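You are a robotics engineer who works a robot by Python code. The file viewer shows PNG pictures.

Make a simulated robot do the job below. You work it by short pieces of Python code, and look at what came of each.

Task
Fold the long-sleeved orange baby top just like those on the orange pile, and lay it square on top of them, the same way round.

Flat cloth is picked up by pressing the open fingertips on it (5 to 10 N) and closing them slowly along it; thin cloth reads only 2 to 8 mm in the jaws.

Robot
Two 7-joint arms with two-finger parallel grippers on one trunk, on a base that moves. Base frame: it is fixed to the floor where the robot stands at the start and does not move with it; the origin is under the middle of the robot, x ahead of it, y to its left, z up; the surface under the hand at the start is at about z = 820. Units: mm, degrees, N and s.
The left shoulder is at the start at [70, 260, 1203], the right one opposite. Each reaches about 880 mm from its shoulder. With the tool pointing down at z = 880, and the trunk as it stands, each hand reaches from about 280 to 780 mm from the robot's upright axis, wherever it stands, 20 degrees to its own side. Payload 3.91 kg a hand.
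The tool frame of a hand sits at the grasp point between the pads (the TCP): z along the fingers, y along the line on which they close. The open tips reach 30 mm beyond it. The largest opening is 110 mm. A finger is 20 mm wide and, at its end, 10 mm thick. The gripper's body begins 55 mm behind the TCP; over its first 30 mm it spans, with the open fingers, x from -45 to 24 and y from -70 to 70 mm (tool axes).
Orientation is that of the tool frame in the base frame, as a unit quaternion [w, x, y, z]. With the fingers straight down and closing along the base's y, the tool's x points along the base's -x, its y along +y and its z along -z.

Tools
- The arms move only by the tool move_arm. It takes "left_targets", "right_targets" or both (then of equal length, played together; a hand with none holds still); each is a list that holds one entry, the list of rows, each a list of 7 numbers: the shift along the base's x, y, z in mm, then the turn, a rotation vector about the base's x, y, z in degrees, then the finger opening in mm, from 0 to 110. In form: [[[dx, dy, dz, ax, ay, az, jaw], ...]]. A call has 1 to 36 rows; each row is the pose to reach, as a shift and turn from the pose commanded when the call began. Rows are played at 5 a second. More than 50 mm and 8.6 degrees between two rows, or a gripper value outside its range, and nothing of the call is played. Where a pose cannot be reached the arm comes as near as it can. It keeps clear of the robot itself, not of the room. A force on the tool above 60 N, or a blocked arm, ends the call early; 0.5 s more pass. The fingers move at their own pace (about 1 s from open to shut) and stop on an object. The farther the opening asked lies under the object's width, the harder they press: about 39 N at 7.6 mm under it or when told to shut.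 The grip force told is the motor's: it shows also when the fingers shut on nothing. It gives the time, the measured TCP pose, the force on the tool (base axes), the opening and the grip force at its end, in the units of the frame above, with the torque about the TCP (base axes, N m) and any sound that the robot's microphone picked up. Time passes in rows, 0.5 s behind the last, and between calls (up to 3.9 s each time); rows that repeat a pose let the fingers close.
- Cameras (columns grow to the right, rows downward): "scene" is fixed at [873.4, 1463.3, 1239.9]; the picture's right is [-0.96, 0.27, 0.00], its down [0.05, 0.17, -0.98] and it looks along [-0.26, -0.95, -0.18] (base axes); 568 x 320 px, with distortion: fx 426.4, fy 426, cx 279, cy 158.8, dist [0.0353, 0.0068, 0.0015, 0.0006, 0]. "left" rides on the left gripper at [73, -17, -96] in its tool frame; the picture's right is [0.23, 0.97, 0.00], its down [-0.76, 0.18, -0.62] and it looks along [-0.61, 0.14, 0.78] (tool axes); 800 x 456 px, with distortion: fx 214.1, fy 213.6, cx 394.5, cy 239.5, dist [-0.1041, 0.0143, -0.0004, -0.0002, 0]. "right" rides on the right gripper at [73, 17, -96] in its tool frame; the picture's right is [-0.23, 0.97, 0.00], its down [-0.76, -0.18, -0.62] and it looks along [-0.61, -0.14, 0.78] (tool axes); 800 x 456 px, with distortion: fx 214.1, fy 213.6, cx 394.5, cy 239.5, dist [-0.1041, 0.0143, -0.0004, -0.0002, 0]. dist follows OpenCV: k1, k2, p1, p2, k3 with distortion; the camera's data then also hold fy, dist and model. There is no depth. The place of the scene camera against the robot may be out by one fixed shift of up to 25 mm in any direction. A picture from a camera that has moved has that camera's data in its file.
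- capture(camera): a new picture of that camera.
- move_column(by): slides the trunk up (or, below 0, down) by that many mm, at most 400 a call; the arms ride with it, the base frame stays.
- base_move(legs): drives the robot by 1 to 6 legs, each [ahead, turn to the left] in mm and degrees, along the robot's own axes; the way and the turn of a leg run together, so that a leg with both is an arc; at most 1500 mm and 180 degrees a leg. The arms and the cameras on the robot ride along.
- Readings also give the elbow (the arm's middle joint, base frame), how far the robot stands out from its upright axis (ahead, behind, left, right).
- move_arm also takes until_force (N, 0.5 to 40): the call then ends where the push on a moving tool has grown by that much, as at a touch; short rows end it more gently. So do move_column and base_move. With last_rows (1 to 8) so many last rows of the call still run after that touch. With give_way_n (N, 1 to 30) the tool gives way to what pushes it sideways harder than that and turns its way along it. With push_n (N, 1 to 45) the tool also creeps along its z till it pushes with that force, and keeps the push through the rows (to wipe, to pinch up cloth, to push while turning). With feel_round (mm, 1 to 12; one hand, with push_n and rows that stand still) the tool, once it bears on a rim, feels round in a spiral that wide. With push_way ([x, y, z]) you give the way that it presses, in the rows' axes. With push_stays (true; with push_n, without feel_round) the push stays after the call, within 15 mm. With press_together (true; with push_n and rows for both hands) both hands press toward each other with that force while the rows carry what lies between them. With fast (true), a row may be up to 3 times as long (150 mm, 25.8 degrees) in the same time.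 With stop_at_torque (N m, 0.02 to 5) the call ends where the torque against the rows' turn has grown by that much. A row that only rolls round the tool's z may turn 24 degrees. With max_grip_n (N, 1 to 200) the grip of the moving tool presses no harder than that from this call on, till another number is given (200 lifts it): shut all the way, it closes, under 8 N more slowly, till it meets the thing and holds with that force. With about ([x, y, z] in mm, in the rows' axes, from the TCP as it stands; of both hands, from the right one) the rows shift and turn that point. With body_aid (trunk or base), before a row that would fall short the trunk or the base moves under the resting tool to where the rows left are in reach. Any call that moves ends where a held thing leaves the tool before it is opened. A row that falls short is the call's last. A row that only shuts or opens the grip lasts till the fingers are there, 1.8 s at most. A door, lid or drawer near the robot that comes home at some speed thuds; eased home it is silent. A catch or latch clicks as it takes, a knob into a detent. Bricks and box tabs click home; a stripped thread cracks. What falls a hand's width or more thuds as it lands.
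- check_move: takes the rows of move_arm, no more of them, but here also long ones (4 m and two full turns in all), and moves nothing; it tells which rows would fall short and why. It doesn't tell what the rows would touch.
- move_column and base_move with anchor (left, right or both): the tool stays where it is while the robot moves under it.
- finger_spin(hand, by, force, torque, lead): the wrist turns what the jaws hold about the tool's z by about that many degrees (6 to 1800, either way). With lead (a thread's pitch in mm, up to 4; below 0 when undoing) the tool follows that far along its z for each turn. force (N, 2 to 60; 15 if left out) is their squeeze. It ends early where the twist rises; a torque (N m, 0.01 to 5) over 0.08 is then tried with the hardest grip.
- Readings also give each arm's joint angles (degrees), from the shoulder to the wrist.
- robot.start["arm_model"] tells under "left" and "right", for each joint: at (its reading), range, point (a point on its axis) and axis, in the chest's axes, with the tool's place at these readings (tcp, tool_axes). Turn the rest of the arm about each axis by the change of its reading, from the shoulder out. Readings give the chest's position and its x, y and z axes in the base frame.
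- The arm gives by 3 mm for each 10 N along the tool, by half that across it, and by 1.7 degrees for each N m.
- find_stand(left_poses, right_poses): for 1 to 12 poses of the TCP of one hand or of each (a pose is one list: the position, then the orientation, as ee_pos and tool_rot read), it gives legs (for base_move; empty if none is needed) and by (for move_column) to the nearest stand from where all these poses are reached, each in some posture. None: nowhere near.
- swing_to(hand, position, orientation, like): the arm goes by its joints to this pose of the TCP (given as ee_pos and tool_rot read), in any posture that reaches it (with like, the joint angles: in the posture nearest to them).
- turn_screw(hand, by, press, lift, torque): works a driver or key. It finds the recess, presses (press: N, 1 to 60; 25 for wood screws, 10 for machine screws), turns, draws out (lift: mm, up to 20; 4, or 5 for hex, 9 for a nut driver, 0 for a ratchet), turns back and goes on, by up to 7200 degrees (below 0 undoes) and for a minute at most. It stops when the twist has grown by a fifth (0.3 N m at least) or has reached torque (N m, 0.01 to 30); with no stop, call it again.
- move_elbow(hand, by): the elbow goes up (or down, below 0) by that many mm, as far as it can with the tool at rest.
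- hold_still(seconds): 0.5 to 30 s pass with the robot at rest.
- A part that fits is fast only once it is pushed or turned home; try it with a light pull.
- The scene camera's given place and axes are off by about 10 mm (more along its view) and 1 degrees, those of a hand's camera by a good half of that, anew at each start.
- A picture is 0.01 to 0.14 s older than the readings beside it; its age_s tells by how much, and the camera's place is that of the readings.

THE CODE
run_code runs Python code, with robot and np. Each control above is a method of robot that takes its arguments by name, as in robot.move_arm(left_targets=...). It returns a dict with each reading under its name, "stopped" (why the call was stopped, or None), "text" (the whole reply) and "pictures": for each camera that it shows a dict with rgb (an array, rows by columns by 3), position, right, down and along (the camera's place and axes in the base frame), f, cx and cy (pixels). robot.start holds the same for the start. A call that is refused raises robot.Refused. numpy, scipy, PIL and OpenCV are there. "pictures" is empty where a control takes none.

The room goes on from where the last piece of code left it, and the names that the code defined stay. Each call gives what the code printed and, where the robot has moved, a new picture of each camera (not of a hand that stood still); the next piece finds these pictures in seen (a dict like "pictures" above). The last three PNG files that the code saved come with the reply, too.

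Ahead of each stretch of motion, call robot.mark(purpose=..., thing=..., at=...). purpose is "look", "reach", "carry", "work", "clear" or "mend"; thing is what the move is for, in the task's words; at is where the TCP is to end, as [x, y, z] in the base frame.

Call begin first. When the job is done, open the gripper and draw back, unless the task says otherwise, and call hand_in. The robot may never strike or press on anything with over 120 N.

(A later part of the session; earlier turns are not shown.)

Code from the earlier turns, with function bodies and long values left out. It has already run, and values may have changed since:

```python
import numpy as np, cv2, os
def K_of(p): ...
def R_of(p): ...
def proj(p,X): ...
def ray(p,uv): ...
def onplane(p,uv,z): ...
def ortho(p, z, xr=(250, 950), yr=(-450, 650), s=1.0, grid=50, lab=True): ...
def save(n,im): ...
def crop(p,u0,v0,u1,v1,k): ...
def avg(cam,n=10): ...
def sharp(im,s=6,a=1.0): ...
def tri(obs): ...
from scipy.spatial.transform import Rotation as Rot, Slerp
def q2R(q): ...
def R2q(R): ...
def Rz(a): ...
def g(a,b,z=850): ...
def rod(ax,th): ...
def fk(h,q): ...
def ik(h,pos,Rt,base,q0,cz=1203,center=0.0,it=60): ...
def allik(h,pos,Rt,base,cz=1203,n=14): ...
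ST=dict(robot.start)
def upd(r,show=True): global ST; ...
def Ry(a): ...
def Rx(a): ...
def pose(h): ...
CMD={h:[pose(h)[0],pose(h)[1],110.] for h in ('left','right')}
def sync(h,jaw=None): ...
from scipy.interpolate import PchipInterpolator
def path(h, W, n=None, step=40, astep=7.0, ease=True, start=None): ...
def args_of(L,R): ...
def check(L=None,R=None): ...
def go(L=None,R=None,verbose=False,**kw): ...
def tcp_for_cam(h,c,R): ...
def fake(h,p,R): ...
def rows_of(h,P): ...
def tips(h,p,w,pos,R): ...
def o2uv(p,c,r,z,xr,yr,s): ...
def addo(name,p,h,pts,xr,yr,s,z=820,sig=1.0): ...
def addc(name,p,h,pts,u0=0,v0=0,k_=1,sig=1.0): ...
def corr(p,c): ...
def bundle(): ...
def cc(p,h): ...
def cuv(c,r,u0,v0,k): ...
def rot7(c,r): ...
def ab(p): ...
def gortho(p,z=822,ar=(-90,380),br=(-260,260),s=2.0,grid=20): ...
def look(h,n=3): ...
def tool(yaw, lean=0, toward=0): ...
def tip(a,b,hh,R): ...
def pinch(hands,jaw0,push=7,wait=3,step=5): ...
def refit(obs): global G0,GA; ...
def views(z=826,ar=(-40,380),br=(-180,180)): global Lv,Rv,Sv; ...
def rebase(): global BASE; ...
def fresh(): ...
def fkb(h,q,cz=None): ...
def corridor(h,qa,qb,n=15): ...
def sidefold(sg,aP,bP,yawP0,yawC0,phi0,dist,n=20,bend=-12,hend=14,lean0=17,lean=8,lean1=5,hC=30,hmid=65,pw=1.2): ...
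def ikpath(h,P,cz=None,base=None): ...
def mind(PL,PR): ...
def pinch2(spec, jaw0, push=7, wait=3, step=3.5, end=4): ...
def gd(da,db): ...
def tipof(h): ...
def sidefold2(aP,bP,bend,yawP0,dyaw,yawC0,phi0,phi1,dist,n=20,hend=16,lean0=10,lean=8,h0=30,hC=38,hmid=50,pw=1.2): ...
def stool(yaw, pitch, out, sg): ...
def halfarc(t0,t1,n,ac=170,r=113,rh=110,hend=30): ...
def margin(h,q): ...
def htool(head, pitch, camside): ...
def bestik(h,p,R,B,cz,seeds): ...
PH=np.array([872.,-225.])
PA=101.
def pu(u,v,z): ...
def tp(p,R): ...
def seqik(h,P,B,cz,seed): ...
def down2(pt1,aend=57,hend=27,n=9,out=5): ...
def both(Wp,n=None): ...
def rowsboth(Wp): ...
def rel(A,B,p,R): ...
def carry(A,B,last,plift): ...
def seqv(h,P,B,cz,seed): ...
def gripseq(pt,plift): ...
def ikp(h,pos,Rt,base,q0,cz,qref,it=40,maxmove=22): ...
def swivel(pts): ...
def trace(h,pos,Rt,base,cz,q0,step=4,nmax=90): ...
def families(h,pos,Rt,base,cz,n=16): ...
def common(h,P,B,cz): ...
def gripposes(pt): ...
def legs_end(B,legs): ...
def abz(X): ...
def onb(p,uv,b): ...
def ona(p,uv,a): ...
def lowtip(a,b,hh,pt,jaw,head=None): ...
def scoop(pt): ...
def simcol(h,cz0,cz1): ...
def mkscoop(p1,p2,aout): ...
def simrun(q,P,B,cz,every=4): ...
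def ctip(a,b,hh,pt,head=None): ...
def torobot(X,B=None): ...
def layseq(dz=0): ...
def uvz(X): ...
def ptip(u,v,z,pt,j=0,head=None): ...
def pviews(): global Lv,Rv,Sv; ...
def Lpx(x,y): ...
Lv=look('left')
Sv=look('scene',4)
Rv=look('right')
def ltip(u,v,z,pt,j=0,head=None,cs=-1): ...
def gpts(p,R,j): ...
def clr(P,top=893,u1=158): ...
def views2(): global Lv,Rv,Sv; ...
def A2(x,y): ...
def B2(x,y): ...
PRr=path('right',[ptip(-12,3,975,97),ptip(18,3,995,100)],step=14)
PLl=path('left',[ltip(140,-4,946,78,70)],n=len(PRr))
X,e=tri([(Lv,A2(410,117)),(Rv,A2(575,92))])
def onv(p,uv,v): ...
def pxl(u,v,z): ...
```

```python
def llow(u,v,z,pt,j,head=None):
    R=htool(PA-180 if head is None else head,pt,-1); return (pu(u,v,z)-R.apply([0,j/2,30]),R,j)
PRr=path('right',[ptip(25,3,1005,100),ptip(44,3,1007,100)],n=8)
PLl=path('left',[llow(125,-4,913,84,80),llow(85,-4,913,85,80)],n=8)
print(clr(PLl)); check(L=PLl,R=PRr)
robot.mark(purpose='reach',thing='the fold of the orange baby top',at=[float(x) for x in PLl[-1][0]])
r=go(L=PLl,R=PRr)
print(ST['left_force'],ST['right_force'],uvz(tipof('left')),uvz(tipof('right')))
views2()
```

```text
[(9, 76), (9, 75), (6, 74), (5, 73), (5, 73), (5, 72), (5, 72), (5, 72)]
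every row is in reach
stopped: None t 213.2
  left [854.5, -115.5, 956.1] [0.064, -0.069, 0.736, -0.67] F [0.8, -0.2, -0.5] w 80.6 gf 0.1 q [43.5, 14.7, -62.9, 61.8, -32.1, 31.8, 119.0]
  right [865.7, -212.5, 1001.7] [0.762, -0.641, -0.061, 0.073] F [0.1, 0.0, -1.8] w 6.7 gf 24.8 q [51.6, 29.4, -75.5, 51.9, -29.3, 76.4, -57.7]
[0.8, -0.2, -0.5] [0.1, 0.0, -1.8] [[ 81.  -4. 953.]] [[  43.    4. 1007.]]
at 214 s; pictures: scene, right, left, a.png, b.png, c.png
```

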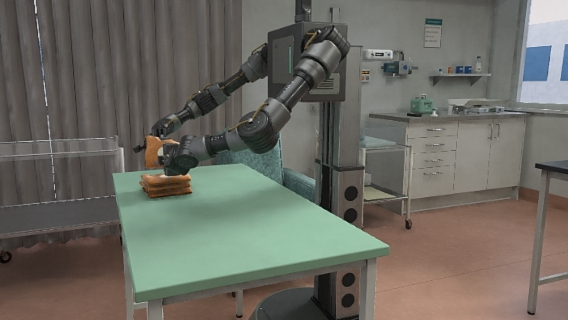

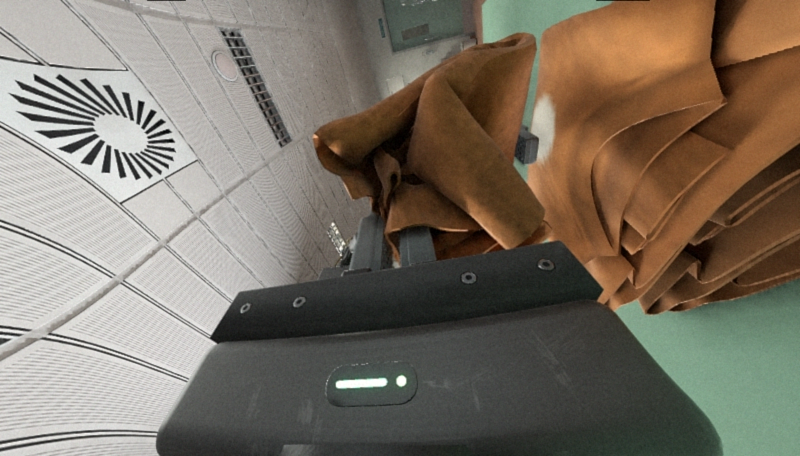

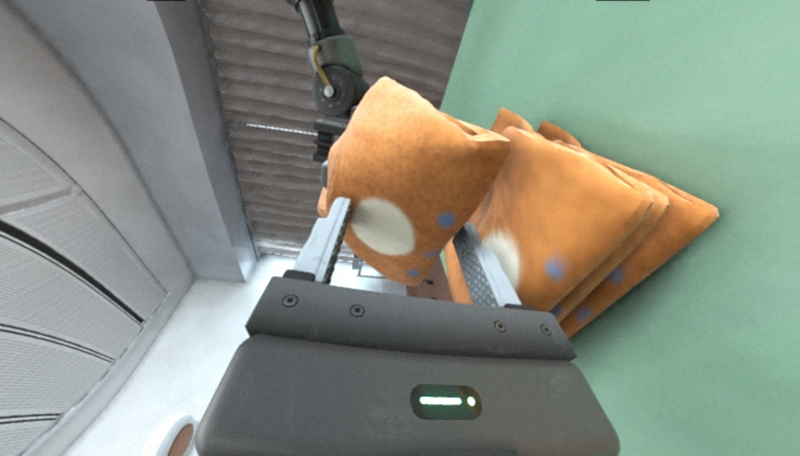

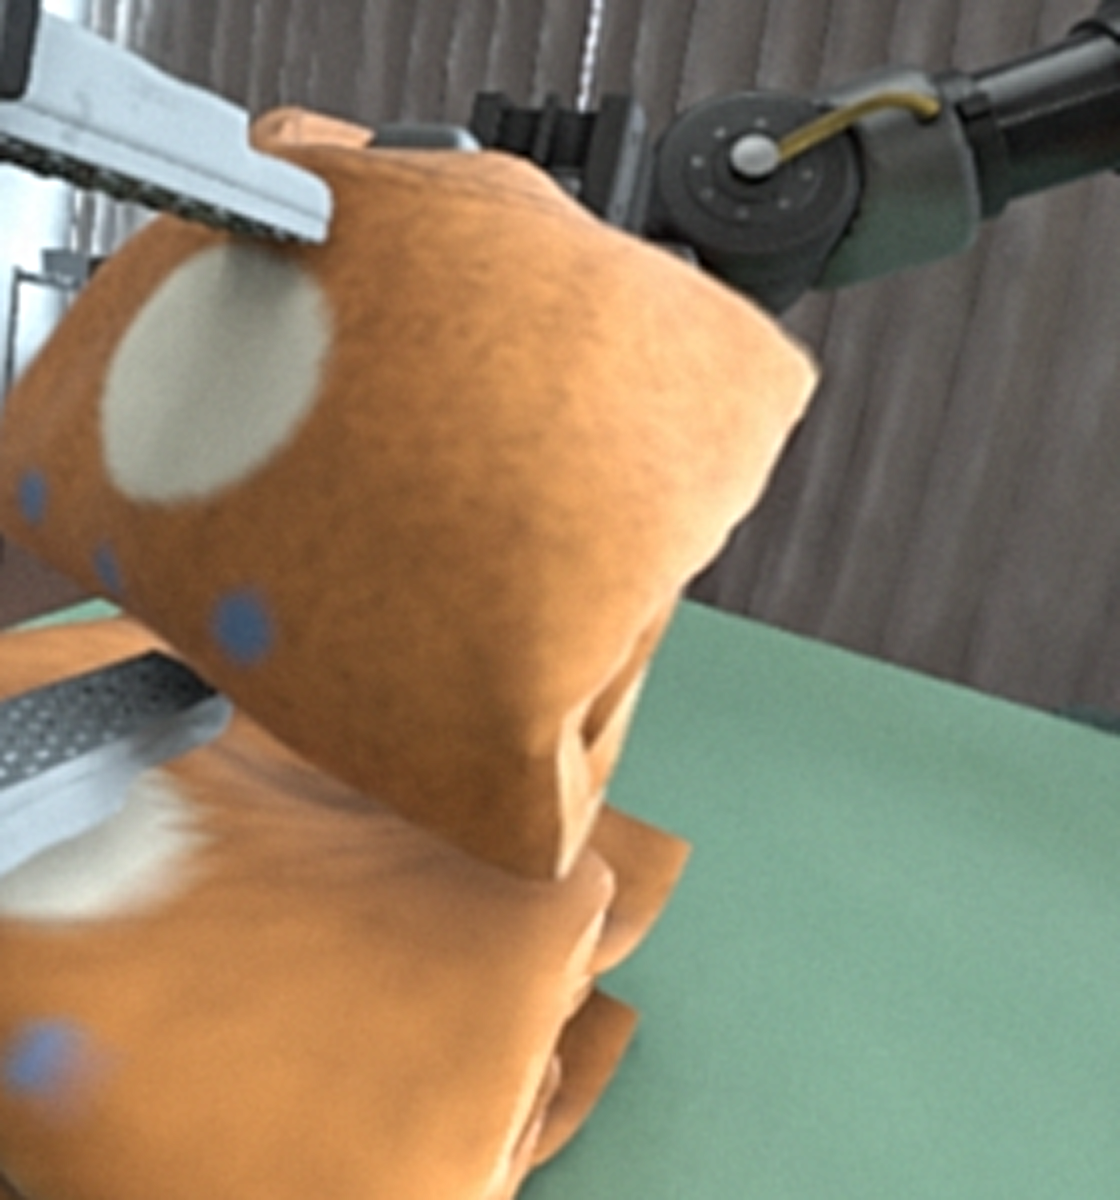

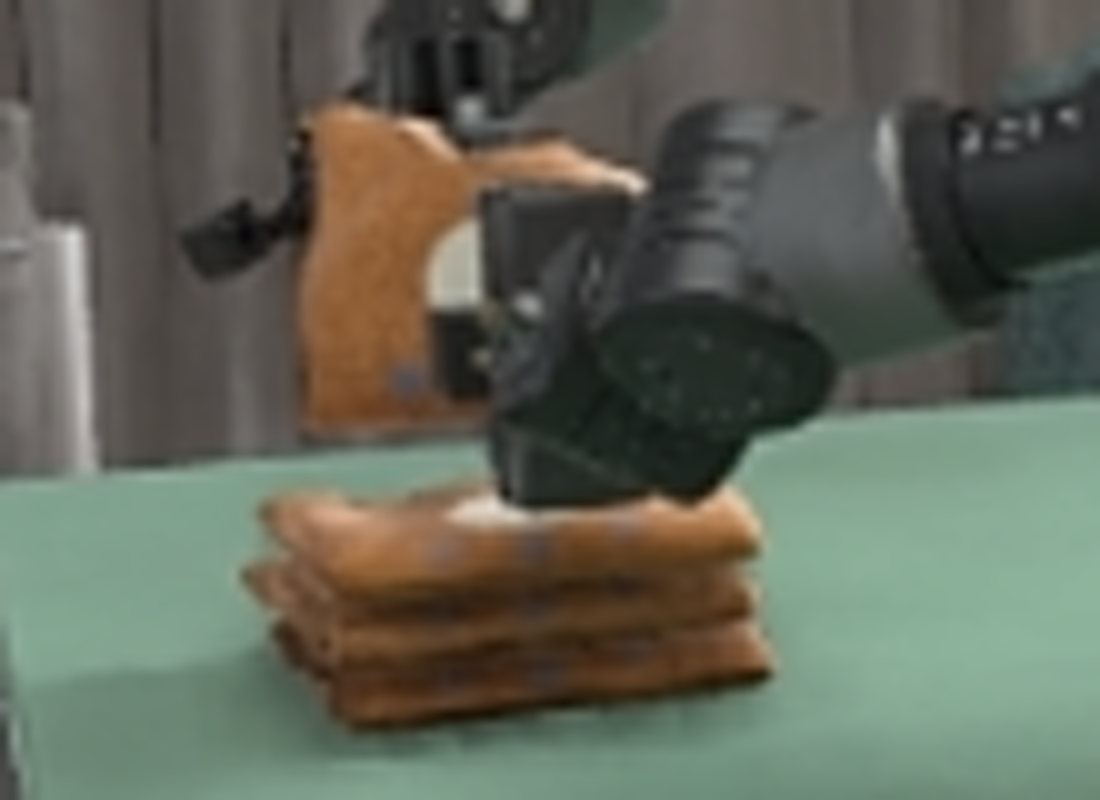

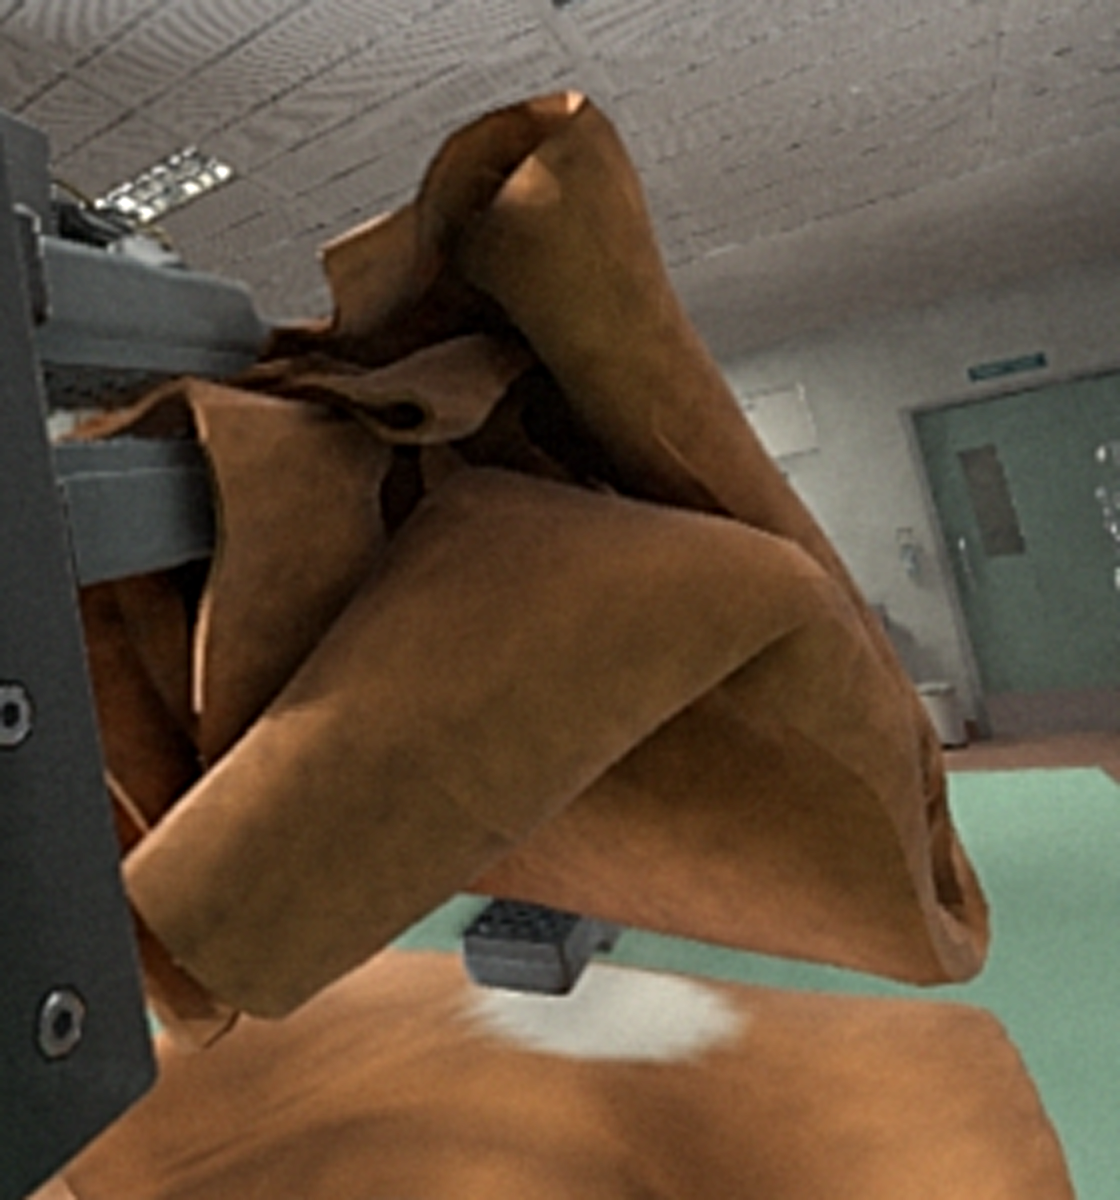

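```python
def uvf(X):
    X=np.atleast_2d(X); c,s=np.cos(np.radians(PA)),np.sin(np.radians(PA)); d=X[:,:2]-PH
    return np.c_[d[:,0]*c+d[:,1]*s,-d[:,0]*s+d[:,1]*c,X[:,2]]
def plane(p,a,b):
    D=ray(p,[a,b]); o=np.array(p['position']); U=uvf(np.array([o,o+100*D[0],o+100*D[1]])); n=np.cross(U[1]-U[0],U[2]-U[0]); n/=np.linalg.norm(n)
    if n[2]<0:n=-n
    return n,n@U[0]
n1,d1=plane(Lv,A2(130,618),A2(330,775)); n2,d2=plane(Rv,A2(470,894),A2(700,938))
for rr in (0,8,12,15):
    for v in (-4,):
        M=np.array([[n1[0],n1[2]],[n2[0],n2[2]]]); print(rr,np.linalg.solve(M,[d1+rr-n1[1]*v,d2+rr-n2[1]*v]).round(1))
dirn_=np.cross(n1,n2); print(dirn_/dirn_[1])
X,e=tri([(Lv,A2(155,652)),(Rv,A2(567,947))]); print('tip far corner',uvz(X),e)
print('dots',onv(Lv,A2(33,497),-43),onv(Lv,A2(108,567),-12),onv(Lv,A2(243,628),21))
```

```text
0 [ 91.1 919.2]
8 [ 89.4 928.2]
12 [ 88.5 932.7]
15 [ 87.9 936.1]
[0.32341454 1.         0.01098858]
tip far corner [[ 85. -13. 914.]] [array([-0.9,  1.4]), array([0.8, 1.6])]
dots [90.0, -43.0, 937.0] [101.0, -12.0, 935.0] [109.0, 21.0, 939.0]
at 214 s; pictures: none, as the robot has not moved
```

```python
WR=[ptip(49,3,1007,100)]; WL=[llow(80,-4,915,85,80)]
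for s in (0.1,0.25,0.5,0.75,1.0):
    th=np.radians(58*(1-s)); ell=88+4*s
    T=np.array([49,1007])+s*np.array([-57,-34.]); C=T+ell*np.array([np.cos(th),-np.sin(th)]); Lw=C-np.array([15+12*s,12])
    WR.append(ptip(T[0],3,T[1],100-15*s)); WL.append(llow(Lw[0],-4,Lw[1],85,80)); print(s,T.round(),C.round(),Lw.round())
def sync2(WL,WR,ts,n):
    # both hands through their waypoints at the same times
    out={}
    u=np.arange(1,n+1)/n; k=0.2; v=1/(1-k)
    u=np.where(u<k,v*u*u/(2*k),np.where(u>1-k,1-v*(1-u)**2/(2*k),v*(u-k/2)))
    s=np.r_[0,ts]; t=np.clip(u*s[-1],0,s[-1])
    for h,W in (('left',WL),('right',WR)):
        A=[tuple(CMD[h])]+list(W)
        pos=PchipInterpolator(s,np.array([a[0] for a in A]))(t); Rs=Slerp(s,Rot.concatenate([a[1] for a in A]))(t); js=np.interp(t,s,[a[2] for a in A])
        out[h]=[(pos[i],Rs[i],js[i]) for i in range(n)]
    return out['left'],out['right']
PLl,PRr=sync2(WL,WR,[1.2,2.2,3.4,5.4,7.4,9.4],14)
print(clr(PLl)); check(L=PLl,R=PRr)
robot.mark(purpose='work',thing='the fold of the orange baby top',at=[float(x) for x in PLl[-1][0]])
r=go(L=PLl,R=PRr)
print(ST['left_force'],ST['right_force'],uvz(tipof('left')),uvz(tipof('right')))
views2()
```

```text
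0.1 [  43. 1004.] [ 97. 934.] [ 81. 922.]
0.25 [ 35. 998.] [ 99. 937.] [ 81. 925.]
0.5 [ 20. 990.] [ 99. 946.] [ 78. 934.]
0.75 [  6. 982.] [ 94. 959.] [ 70. 947.]
1.0 [ -8. 973.] [ 84. 973.] [ 57. 961.]
[(5, 72), (6, 72), (8, 74), (12, 80), (14, 83), (15, 86), (17, 89), (21, 94), (25, 99), (30, 104), (36, 110), (41, 115), (44, 118), (46, 120)]
every row is in reach
stopped: None t 216.6
  left [860.2, -143.3, 1003.6] [0.062, -0.07, 0.734, -0.673] F [1.1, 0.0, -0.7] w 80.6 gf 0.4 q [45.5, 14.1, -61.9, 68.6, -31.1, 25.5, 125.0]
  right [875.5, -263.2, 975.4] [-0.673, 0.733, 0.07, -0.063] F [-0.2, -0.4, -1.5] w 6.7 gf 24.5 q [58.4, 34.2, -87.5, 51.8, -30.6, 72.2, -59.7]
[1.1, 0.0, -0.7] [-0.2, -0.4, -1.5] [[  53.   -4. 1001.]] [[ -8.   4. 973.]]
at 218 s; pictures: scene, right, left, a.png, b.png, c.png
```

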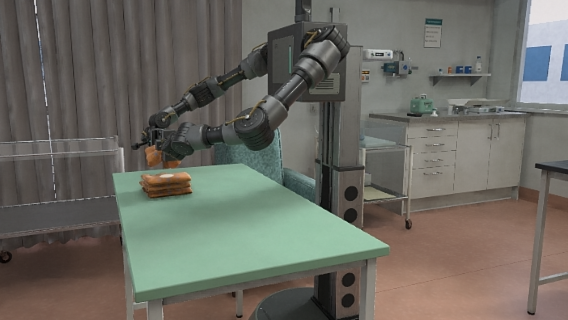

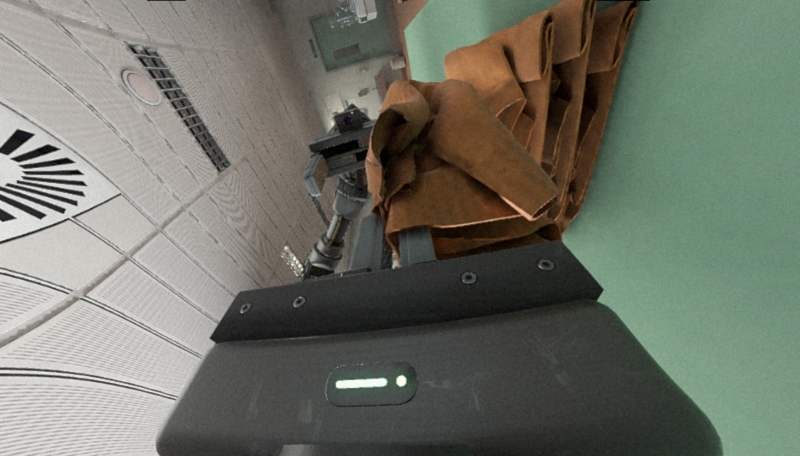

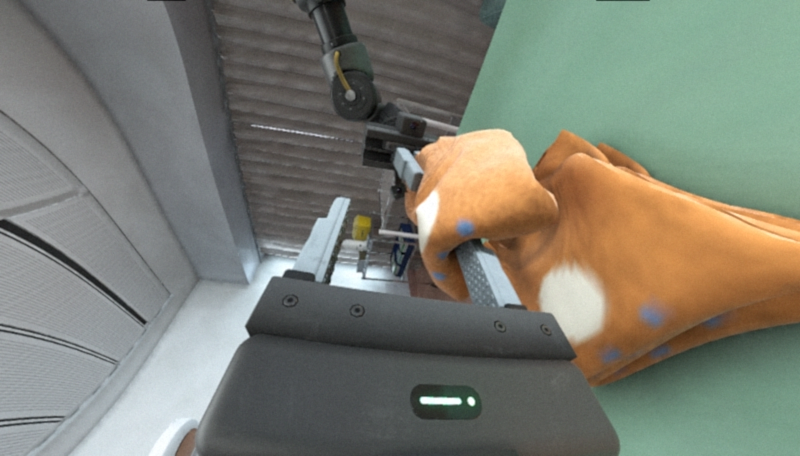

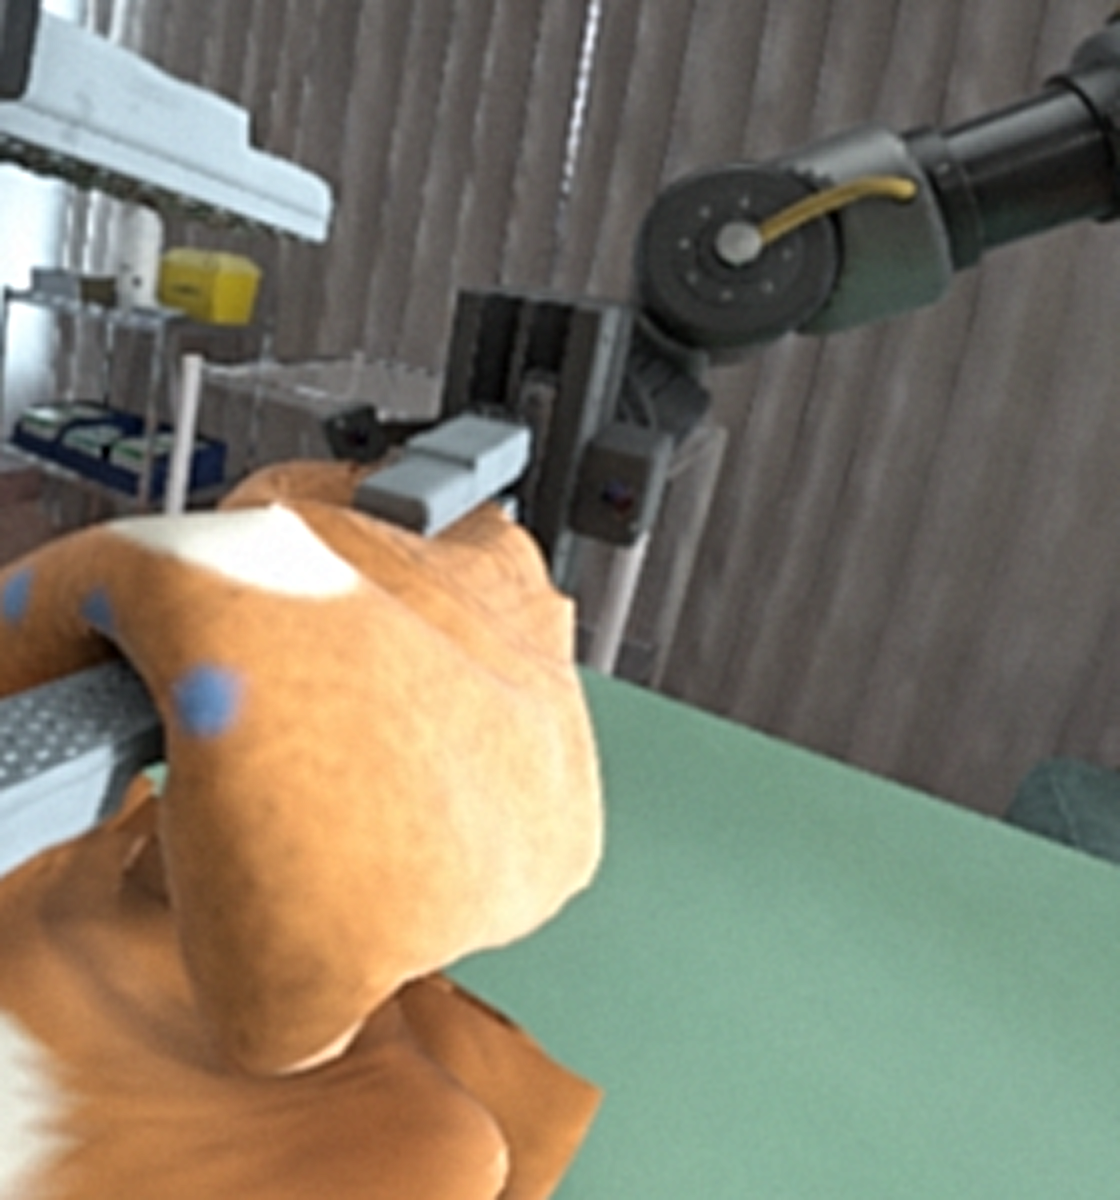

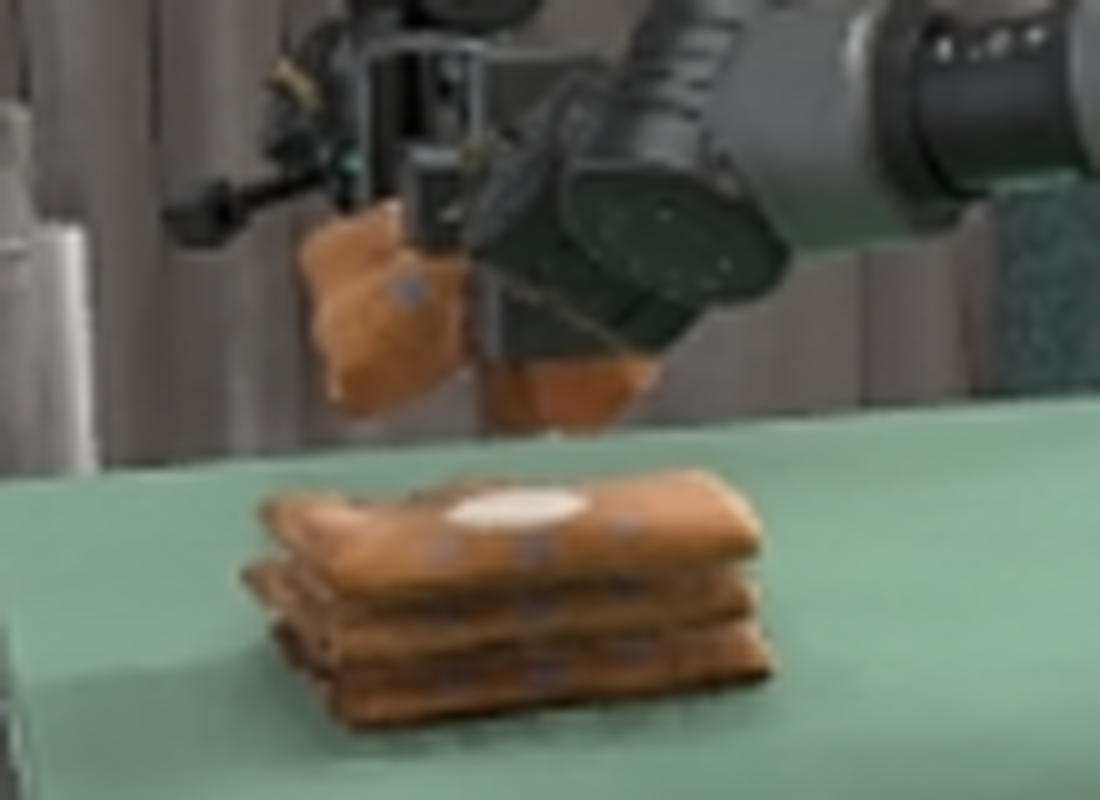

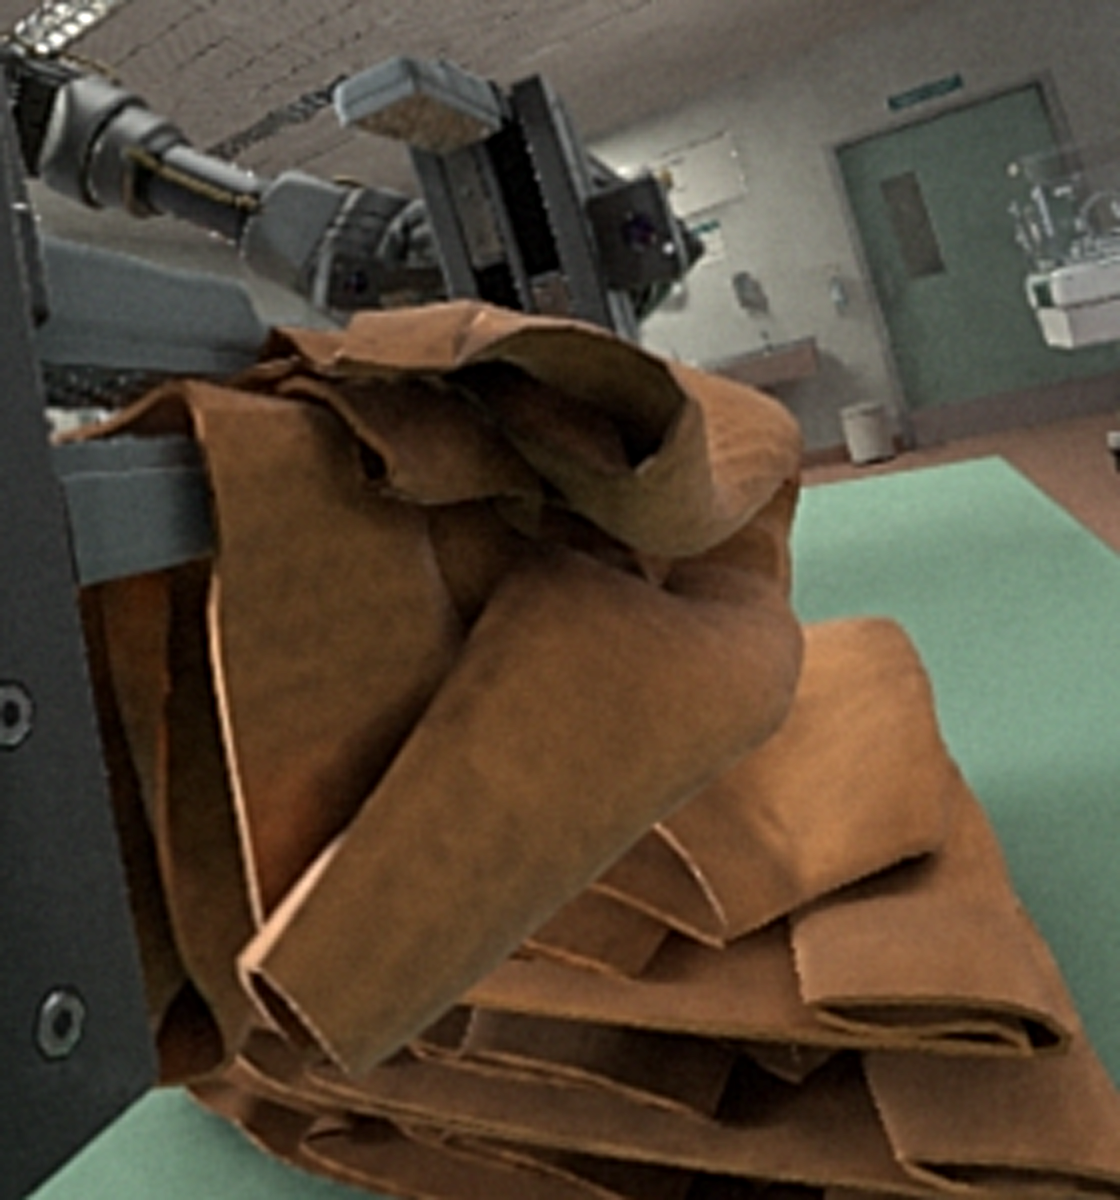

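```python
print(uvz(tipof('left')),uvz(tipof('right')),ST['left_gripper_width'],ST['right_gripper_width'])
print('dots',onv(Lv,A2(15,595),-40),onv(Lv,A2(98,610),-12),onv(Lv,A2(208,700),19))
X,e=tri([(Lv,A2(15,595)),(Sv,B2(407,288))]); print('far dot',uvz(X),e)
X,e=tri([(Lv,A2(285,1072)),(Sv,B2(590,428))]); print('near corner?',uvz(X),e)
PLl=[llow(57,-4,961,85,j) for j in (68,54,40,28,18,11)]
e=PLl[-1]; PLl+=[(e[0],e[1],0)]*3
robot.mark(purpose='reach',thing='the fold of the orange baby top',at=[float(x) for x in PLl[-1][0]])
r=go(L=PLl,max_grip_n=14)
print(ST['left_force'],ST['right_force'],uvz(tipof('left')),uvz(tipof('right')))
views2()
```

```text
[[  53.   -4. 1001.]] [[ -8.   4. 973.]] 80.6 6.7
dots [67.0, -40.0, 965.0] [74.0, -12.0, 975.0] [84.0, 19.0, 975.0]
far dot [[ 70. -38. 966.]] [array([ 1.3, -0. ]), array([-0.1, -0.2])]
near corner? [[ 65.  32. 903.]] [array([-6.1,  2.8]), array([1. , 0.5])]
stopped: None t 223.9
  left [859.7, -140.2, 968.9] [0.062, -0.069, 0.735, -0.671] F [1.0, -0.1, -0.5] w 11.9 gf 12.0 q [44.7, 12.4, -63.6, 61.9, -30.8, 29.9, 121.1]
  right [875.6, -263.1, 975.5] [-0.673, 0.733, 0.07, -0.063] F [-0.1, -0.1, -1.6] w 6.7 gf 24.5 q [58.4, 34.2, -87.4, 51.9, -30.6, 72.2, -59.7]
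[1.0, -0.1, -0.5] [-0.1, -0.1, -1.6] [[ 56.  -4. 966.]] [[ -8.   4. 973.]]
at 224 s; pictures: scene, left, a.png, b.png, c.png
```

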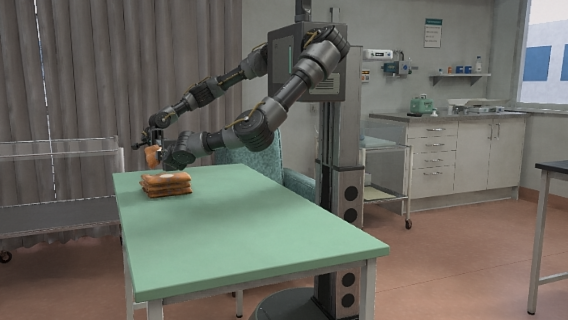

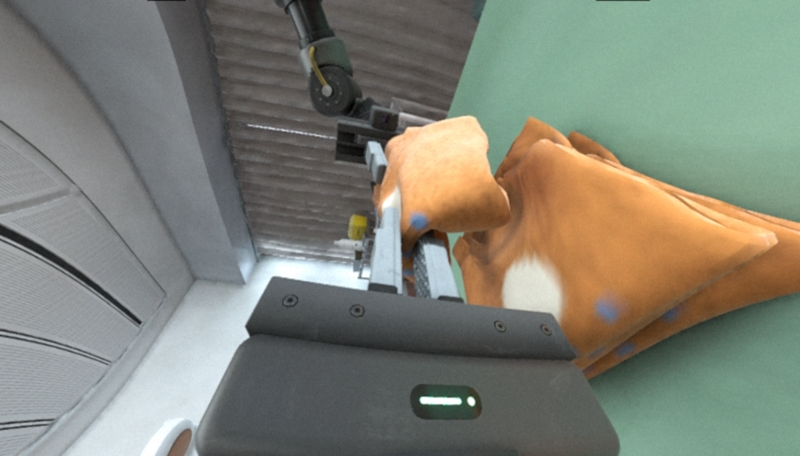

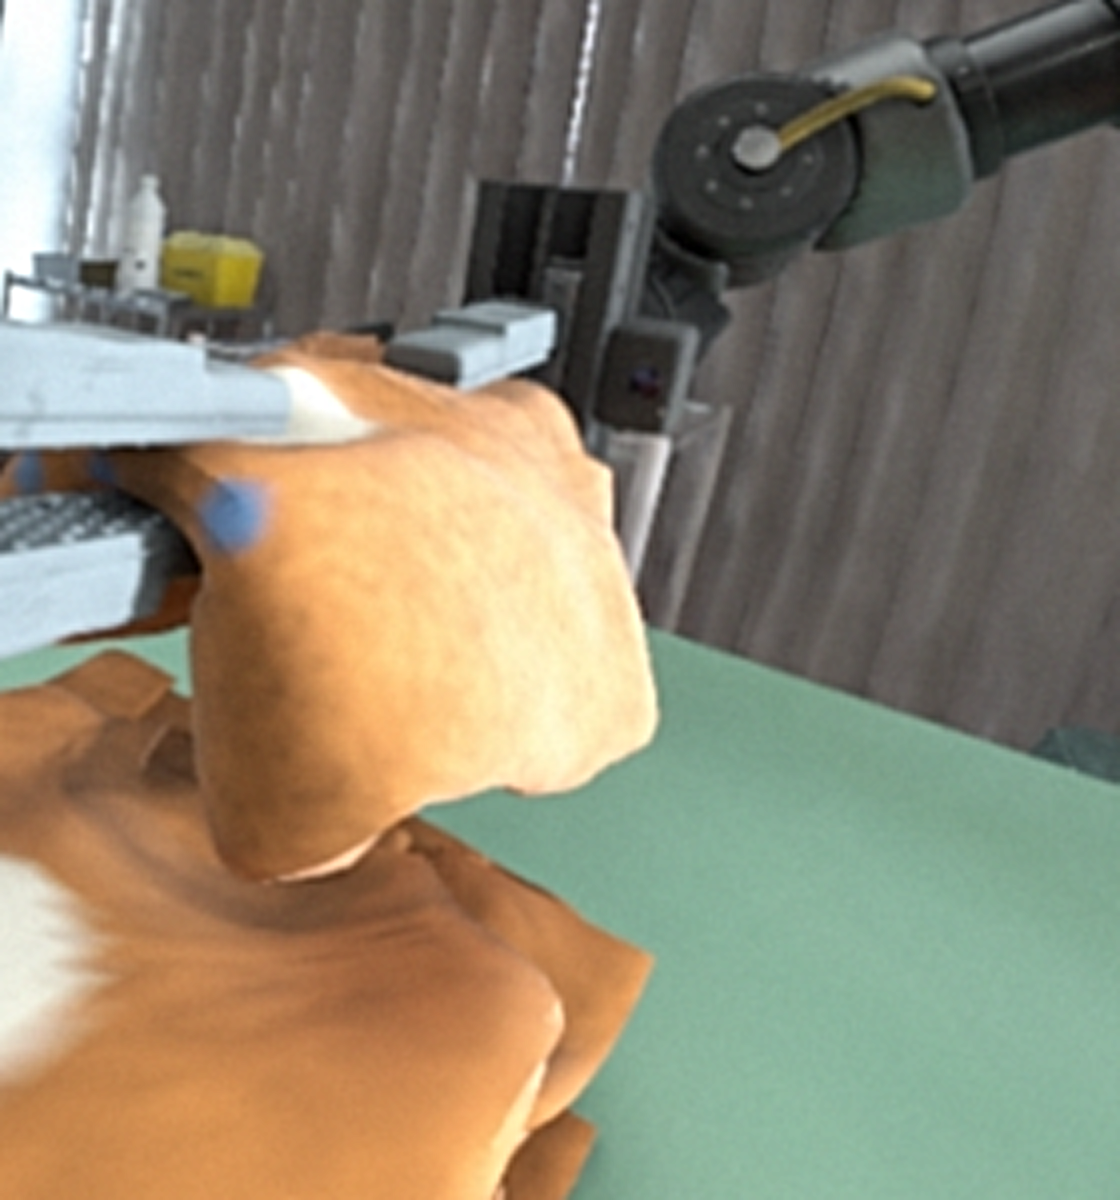

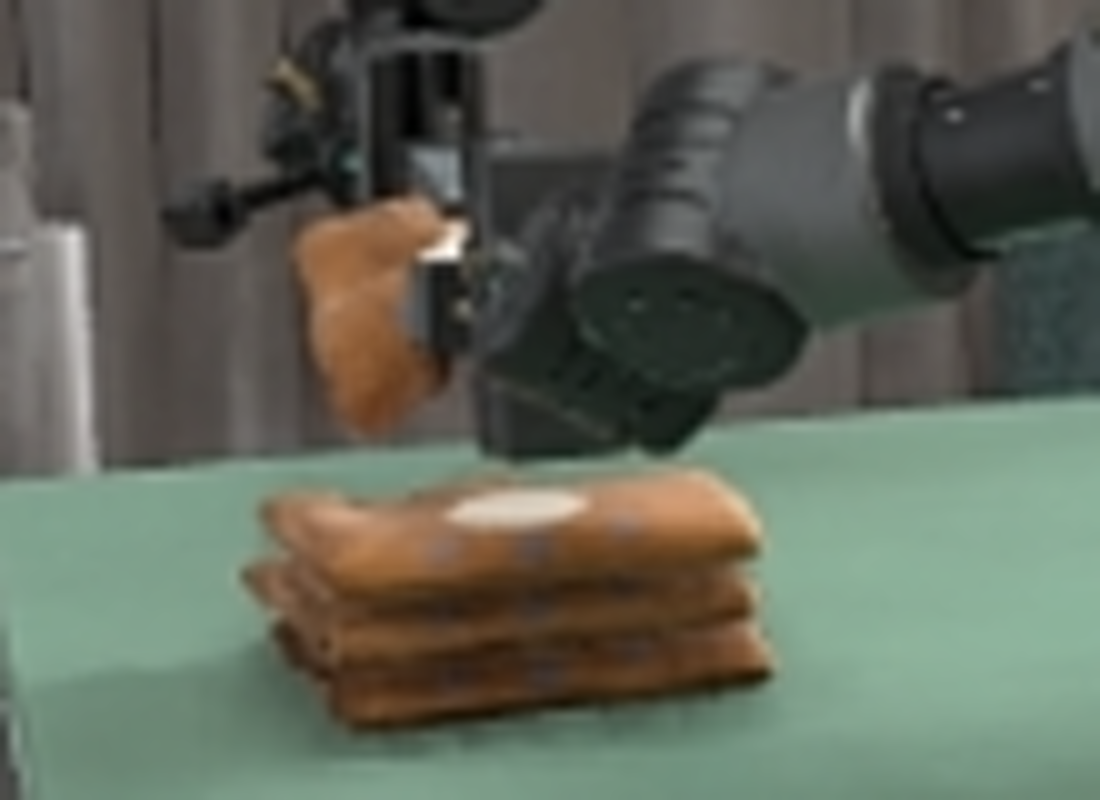

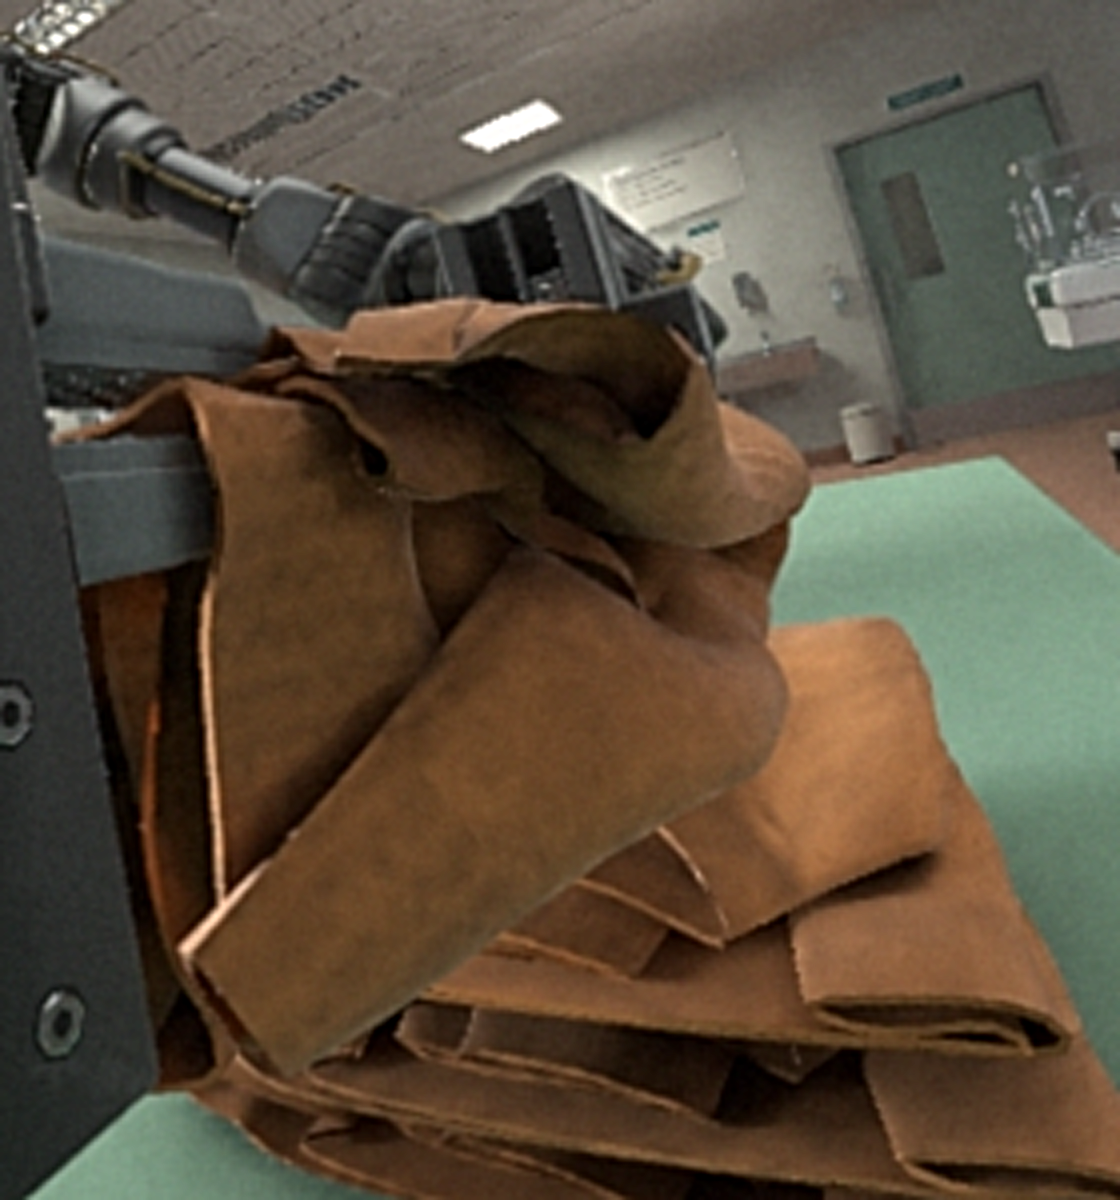

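```python
CMD['left'][2]=0
WL=[ltip(80,-4,961,86,0),ltip(110,-4,955,88,0)]
WR=[ptip(21,3,995,88),ptip(70,3,1012,90)]
PLl,PRr=sync2(WL,WR,[1,2],9)
print([round(float(np.linalg.norm(a[0]+a[1].apply([0,0,30])-b[0]-b[1].apply([0,0,30]))),1) for a,b in zip(PLl,PRr)])
check(L=PLl,R=PRr)
robot.mark(purpose='carry',thing='the folded orange baby top',at=[float(x) for x in PLl[-1][0]])
r=go(L=PLl,R=PRr)
print(ST['left_force'],ST['right_force'],uvz(tipof('left')),uvz(tipof('right')))
views2()
```

```text
[65.5, 66.3, 67.1, 67.9, 68.8, 69.2, 69.5, 69.8, 70.0]
every row is in reach
stopped: None t 226.0
  left [849.1, -87.5, 957.0] [0.065, -0.068, 0.717, -0.69] F [1.0, -0.7, 0.5] w 11.9 gf 11.9 q [42.2, 17.6, -62.2, 62.4, -31.5, 36.8, 118.7]
  right [861.2, -187.2, 1011.9] [-0.702, 0.706, 0.067, -0.067] F [0.1, -0.3, -3.5] w 7.0 gf 24.0 q [54.3, 32.6, -76.2, 63.7, -30.7, 60.9, -54.6]
[1.0, -0.7, 0.5] [0.1, -0.3, -3.5] [[109.  -4. 956.]] [[  69.    3. 1012.]]
at 227 s; pictures: scene, right, left, a.png, b.png, c.png
```

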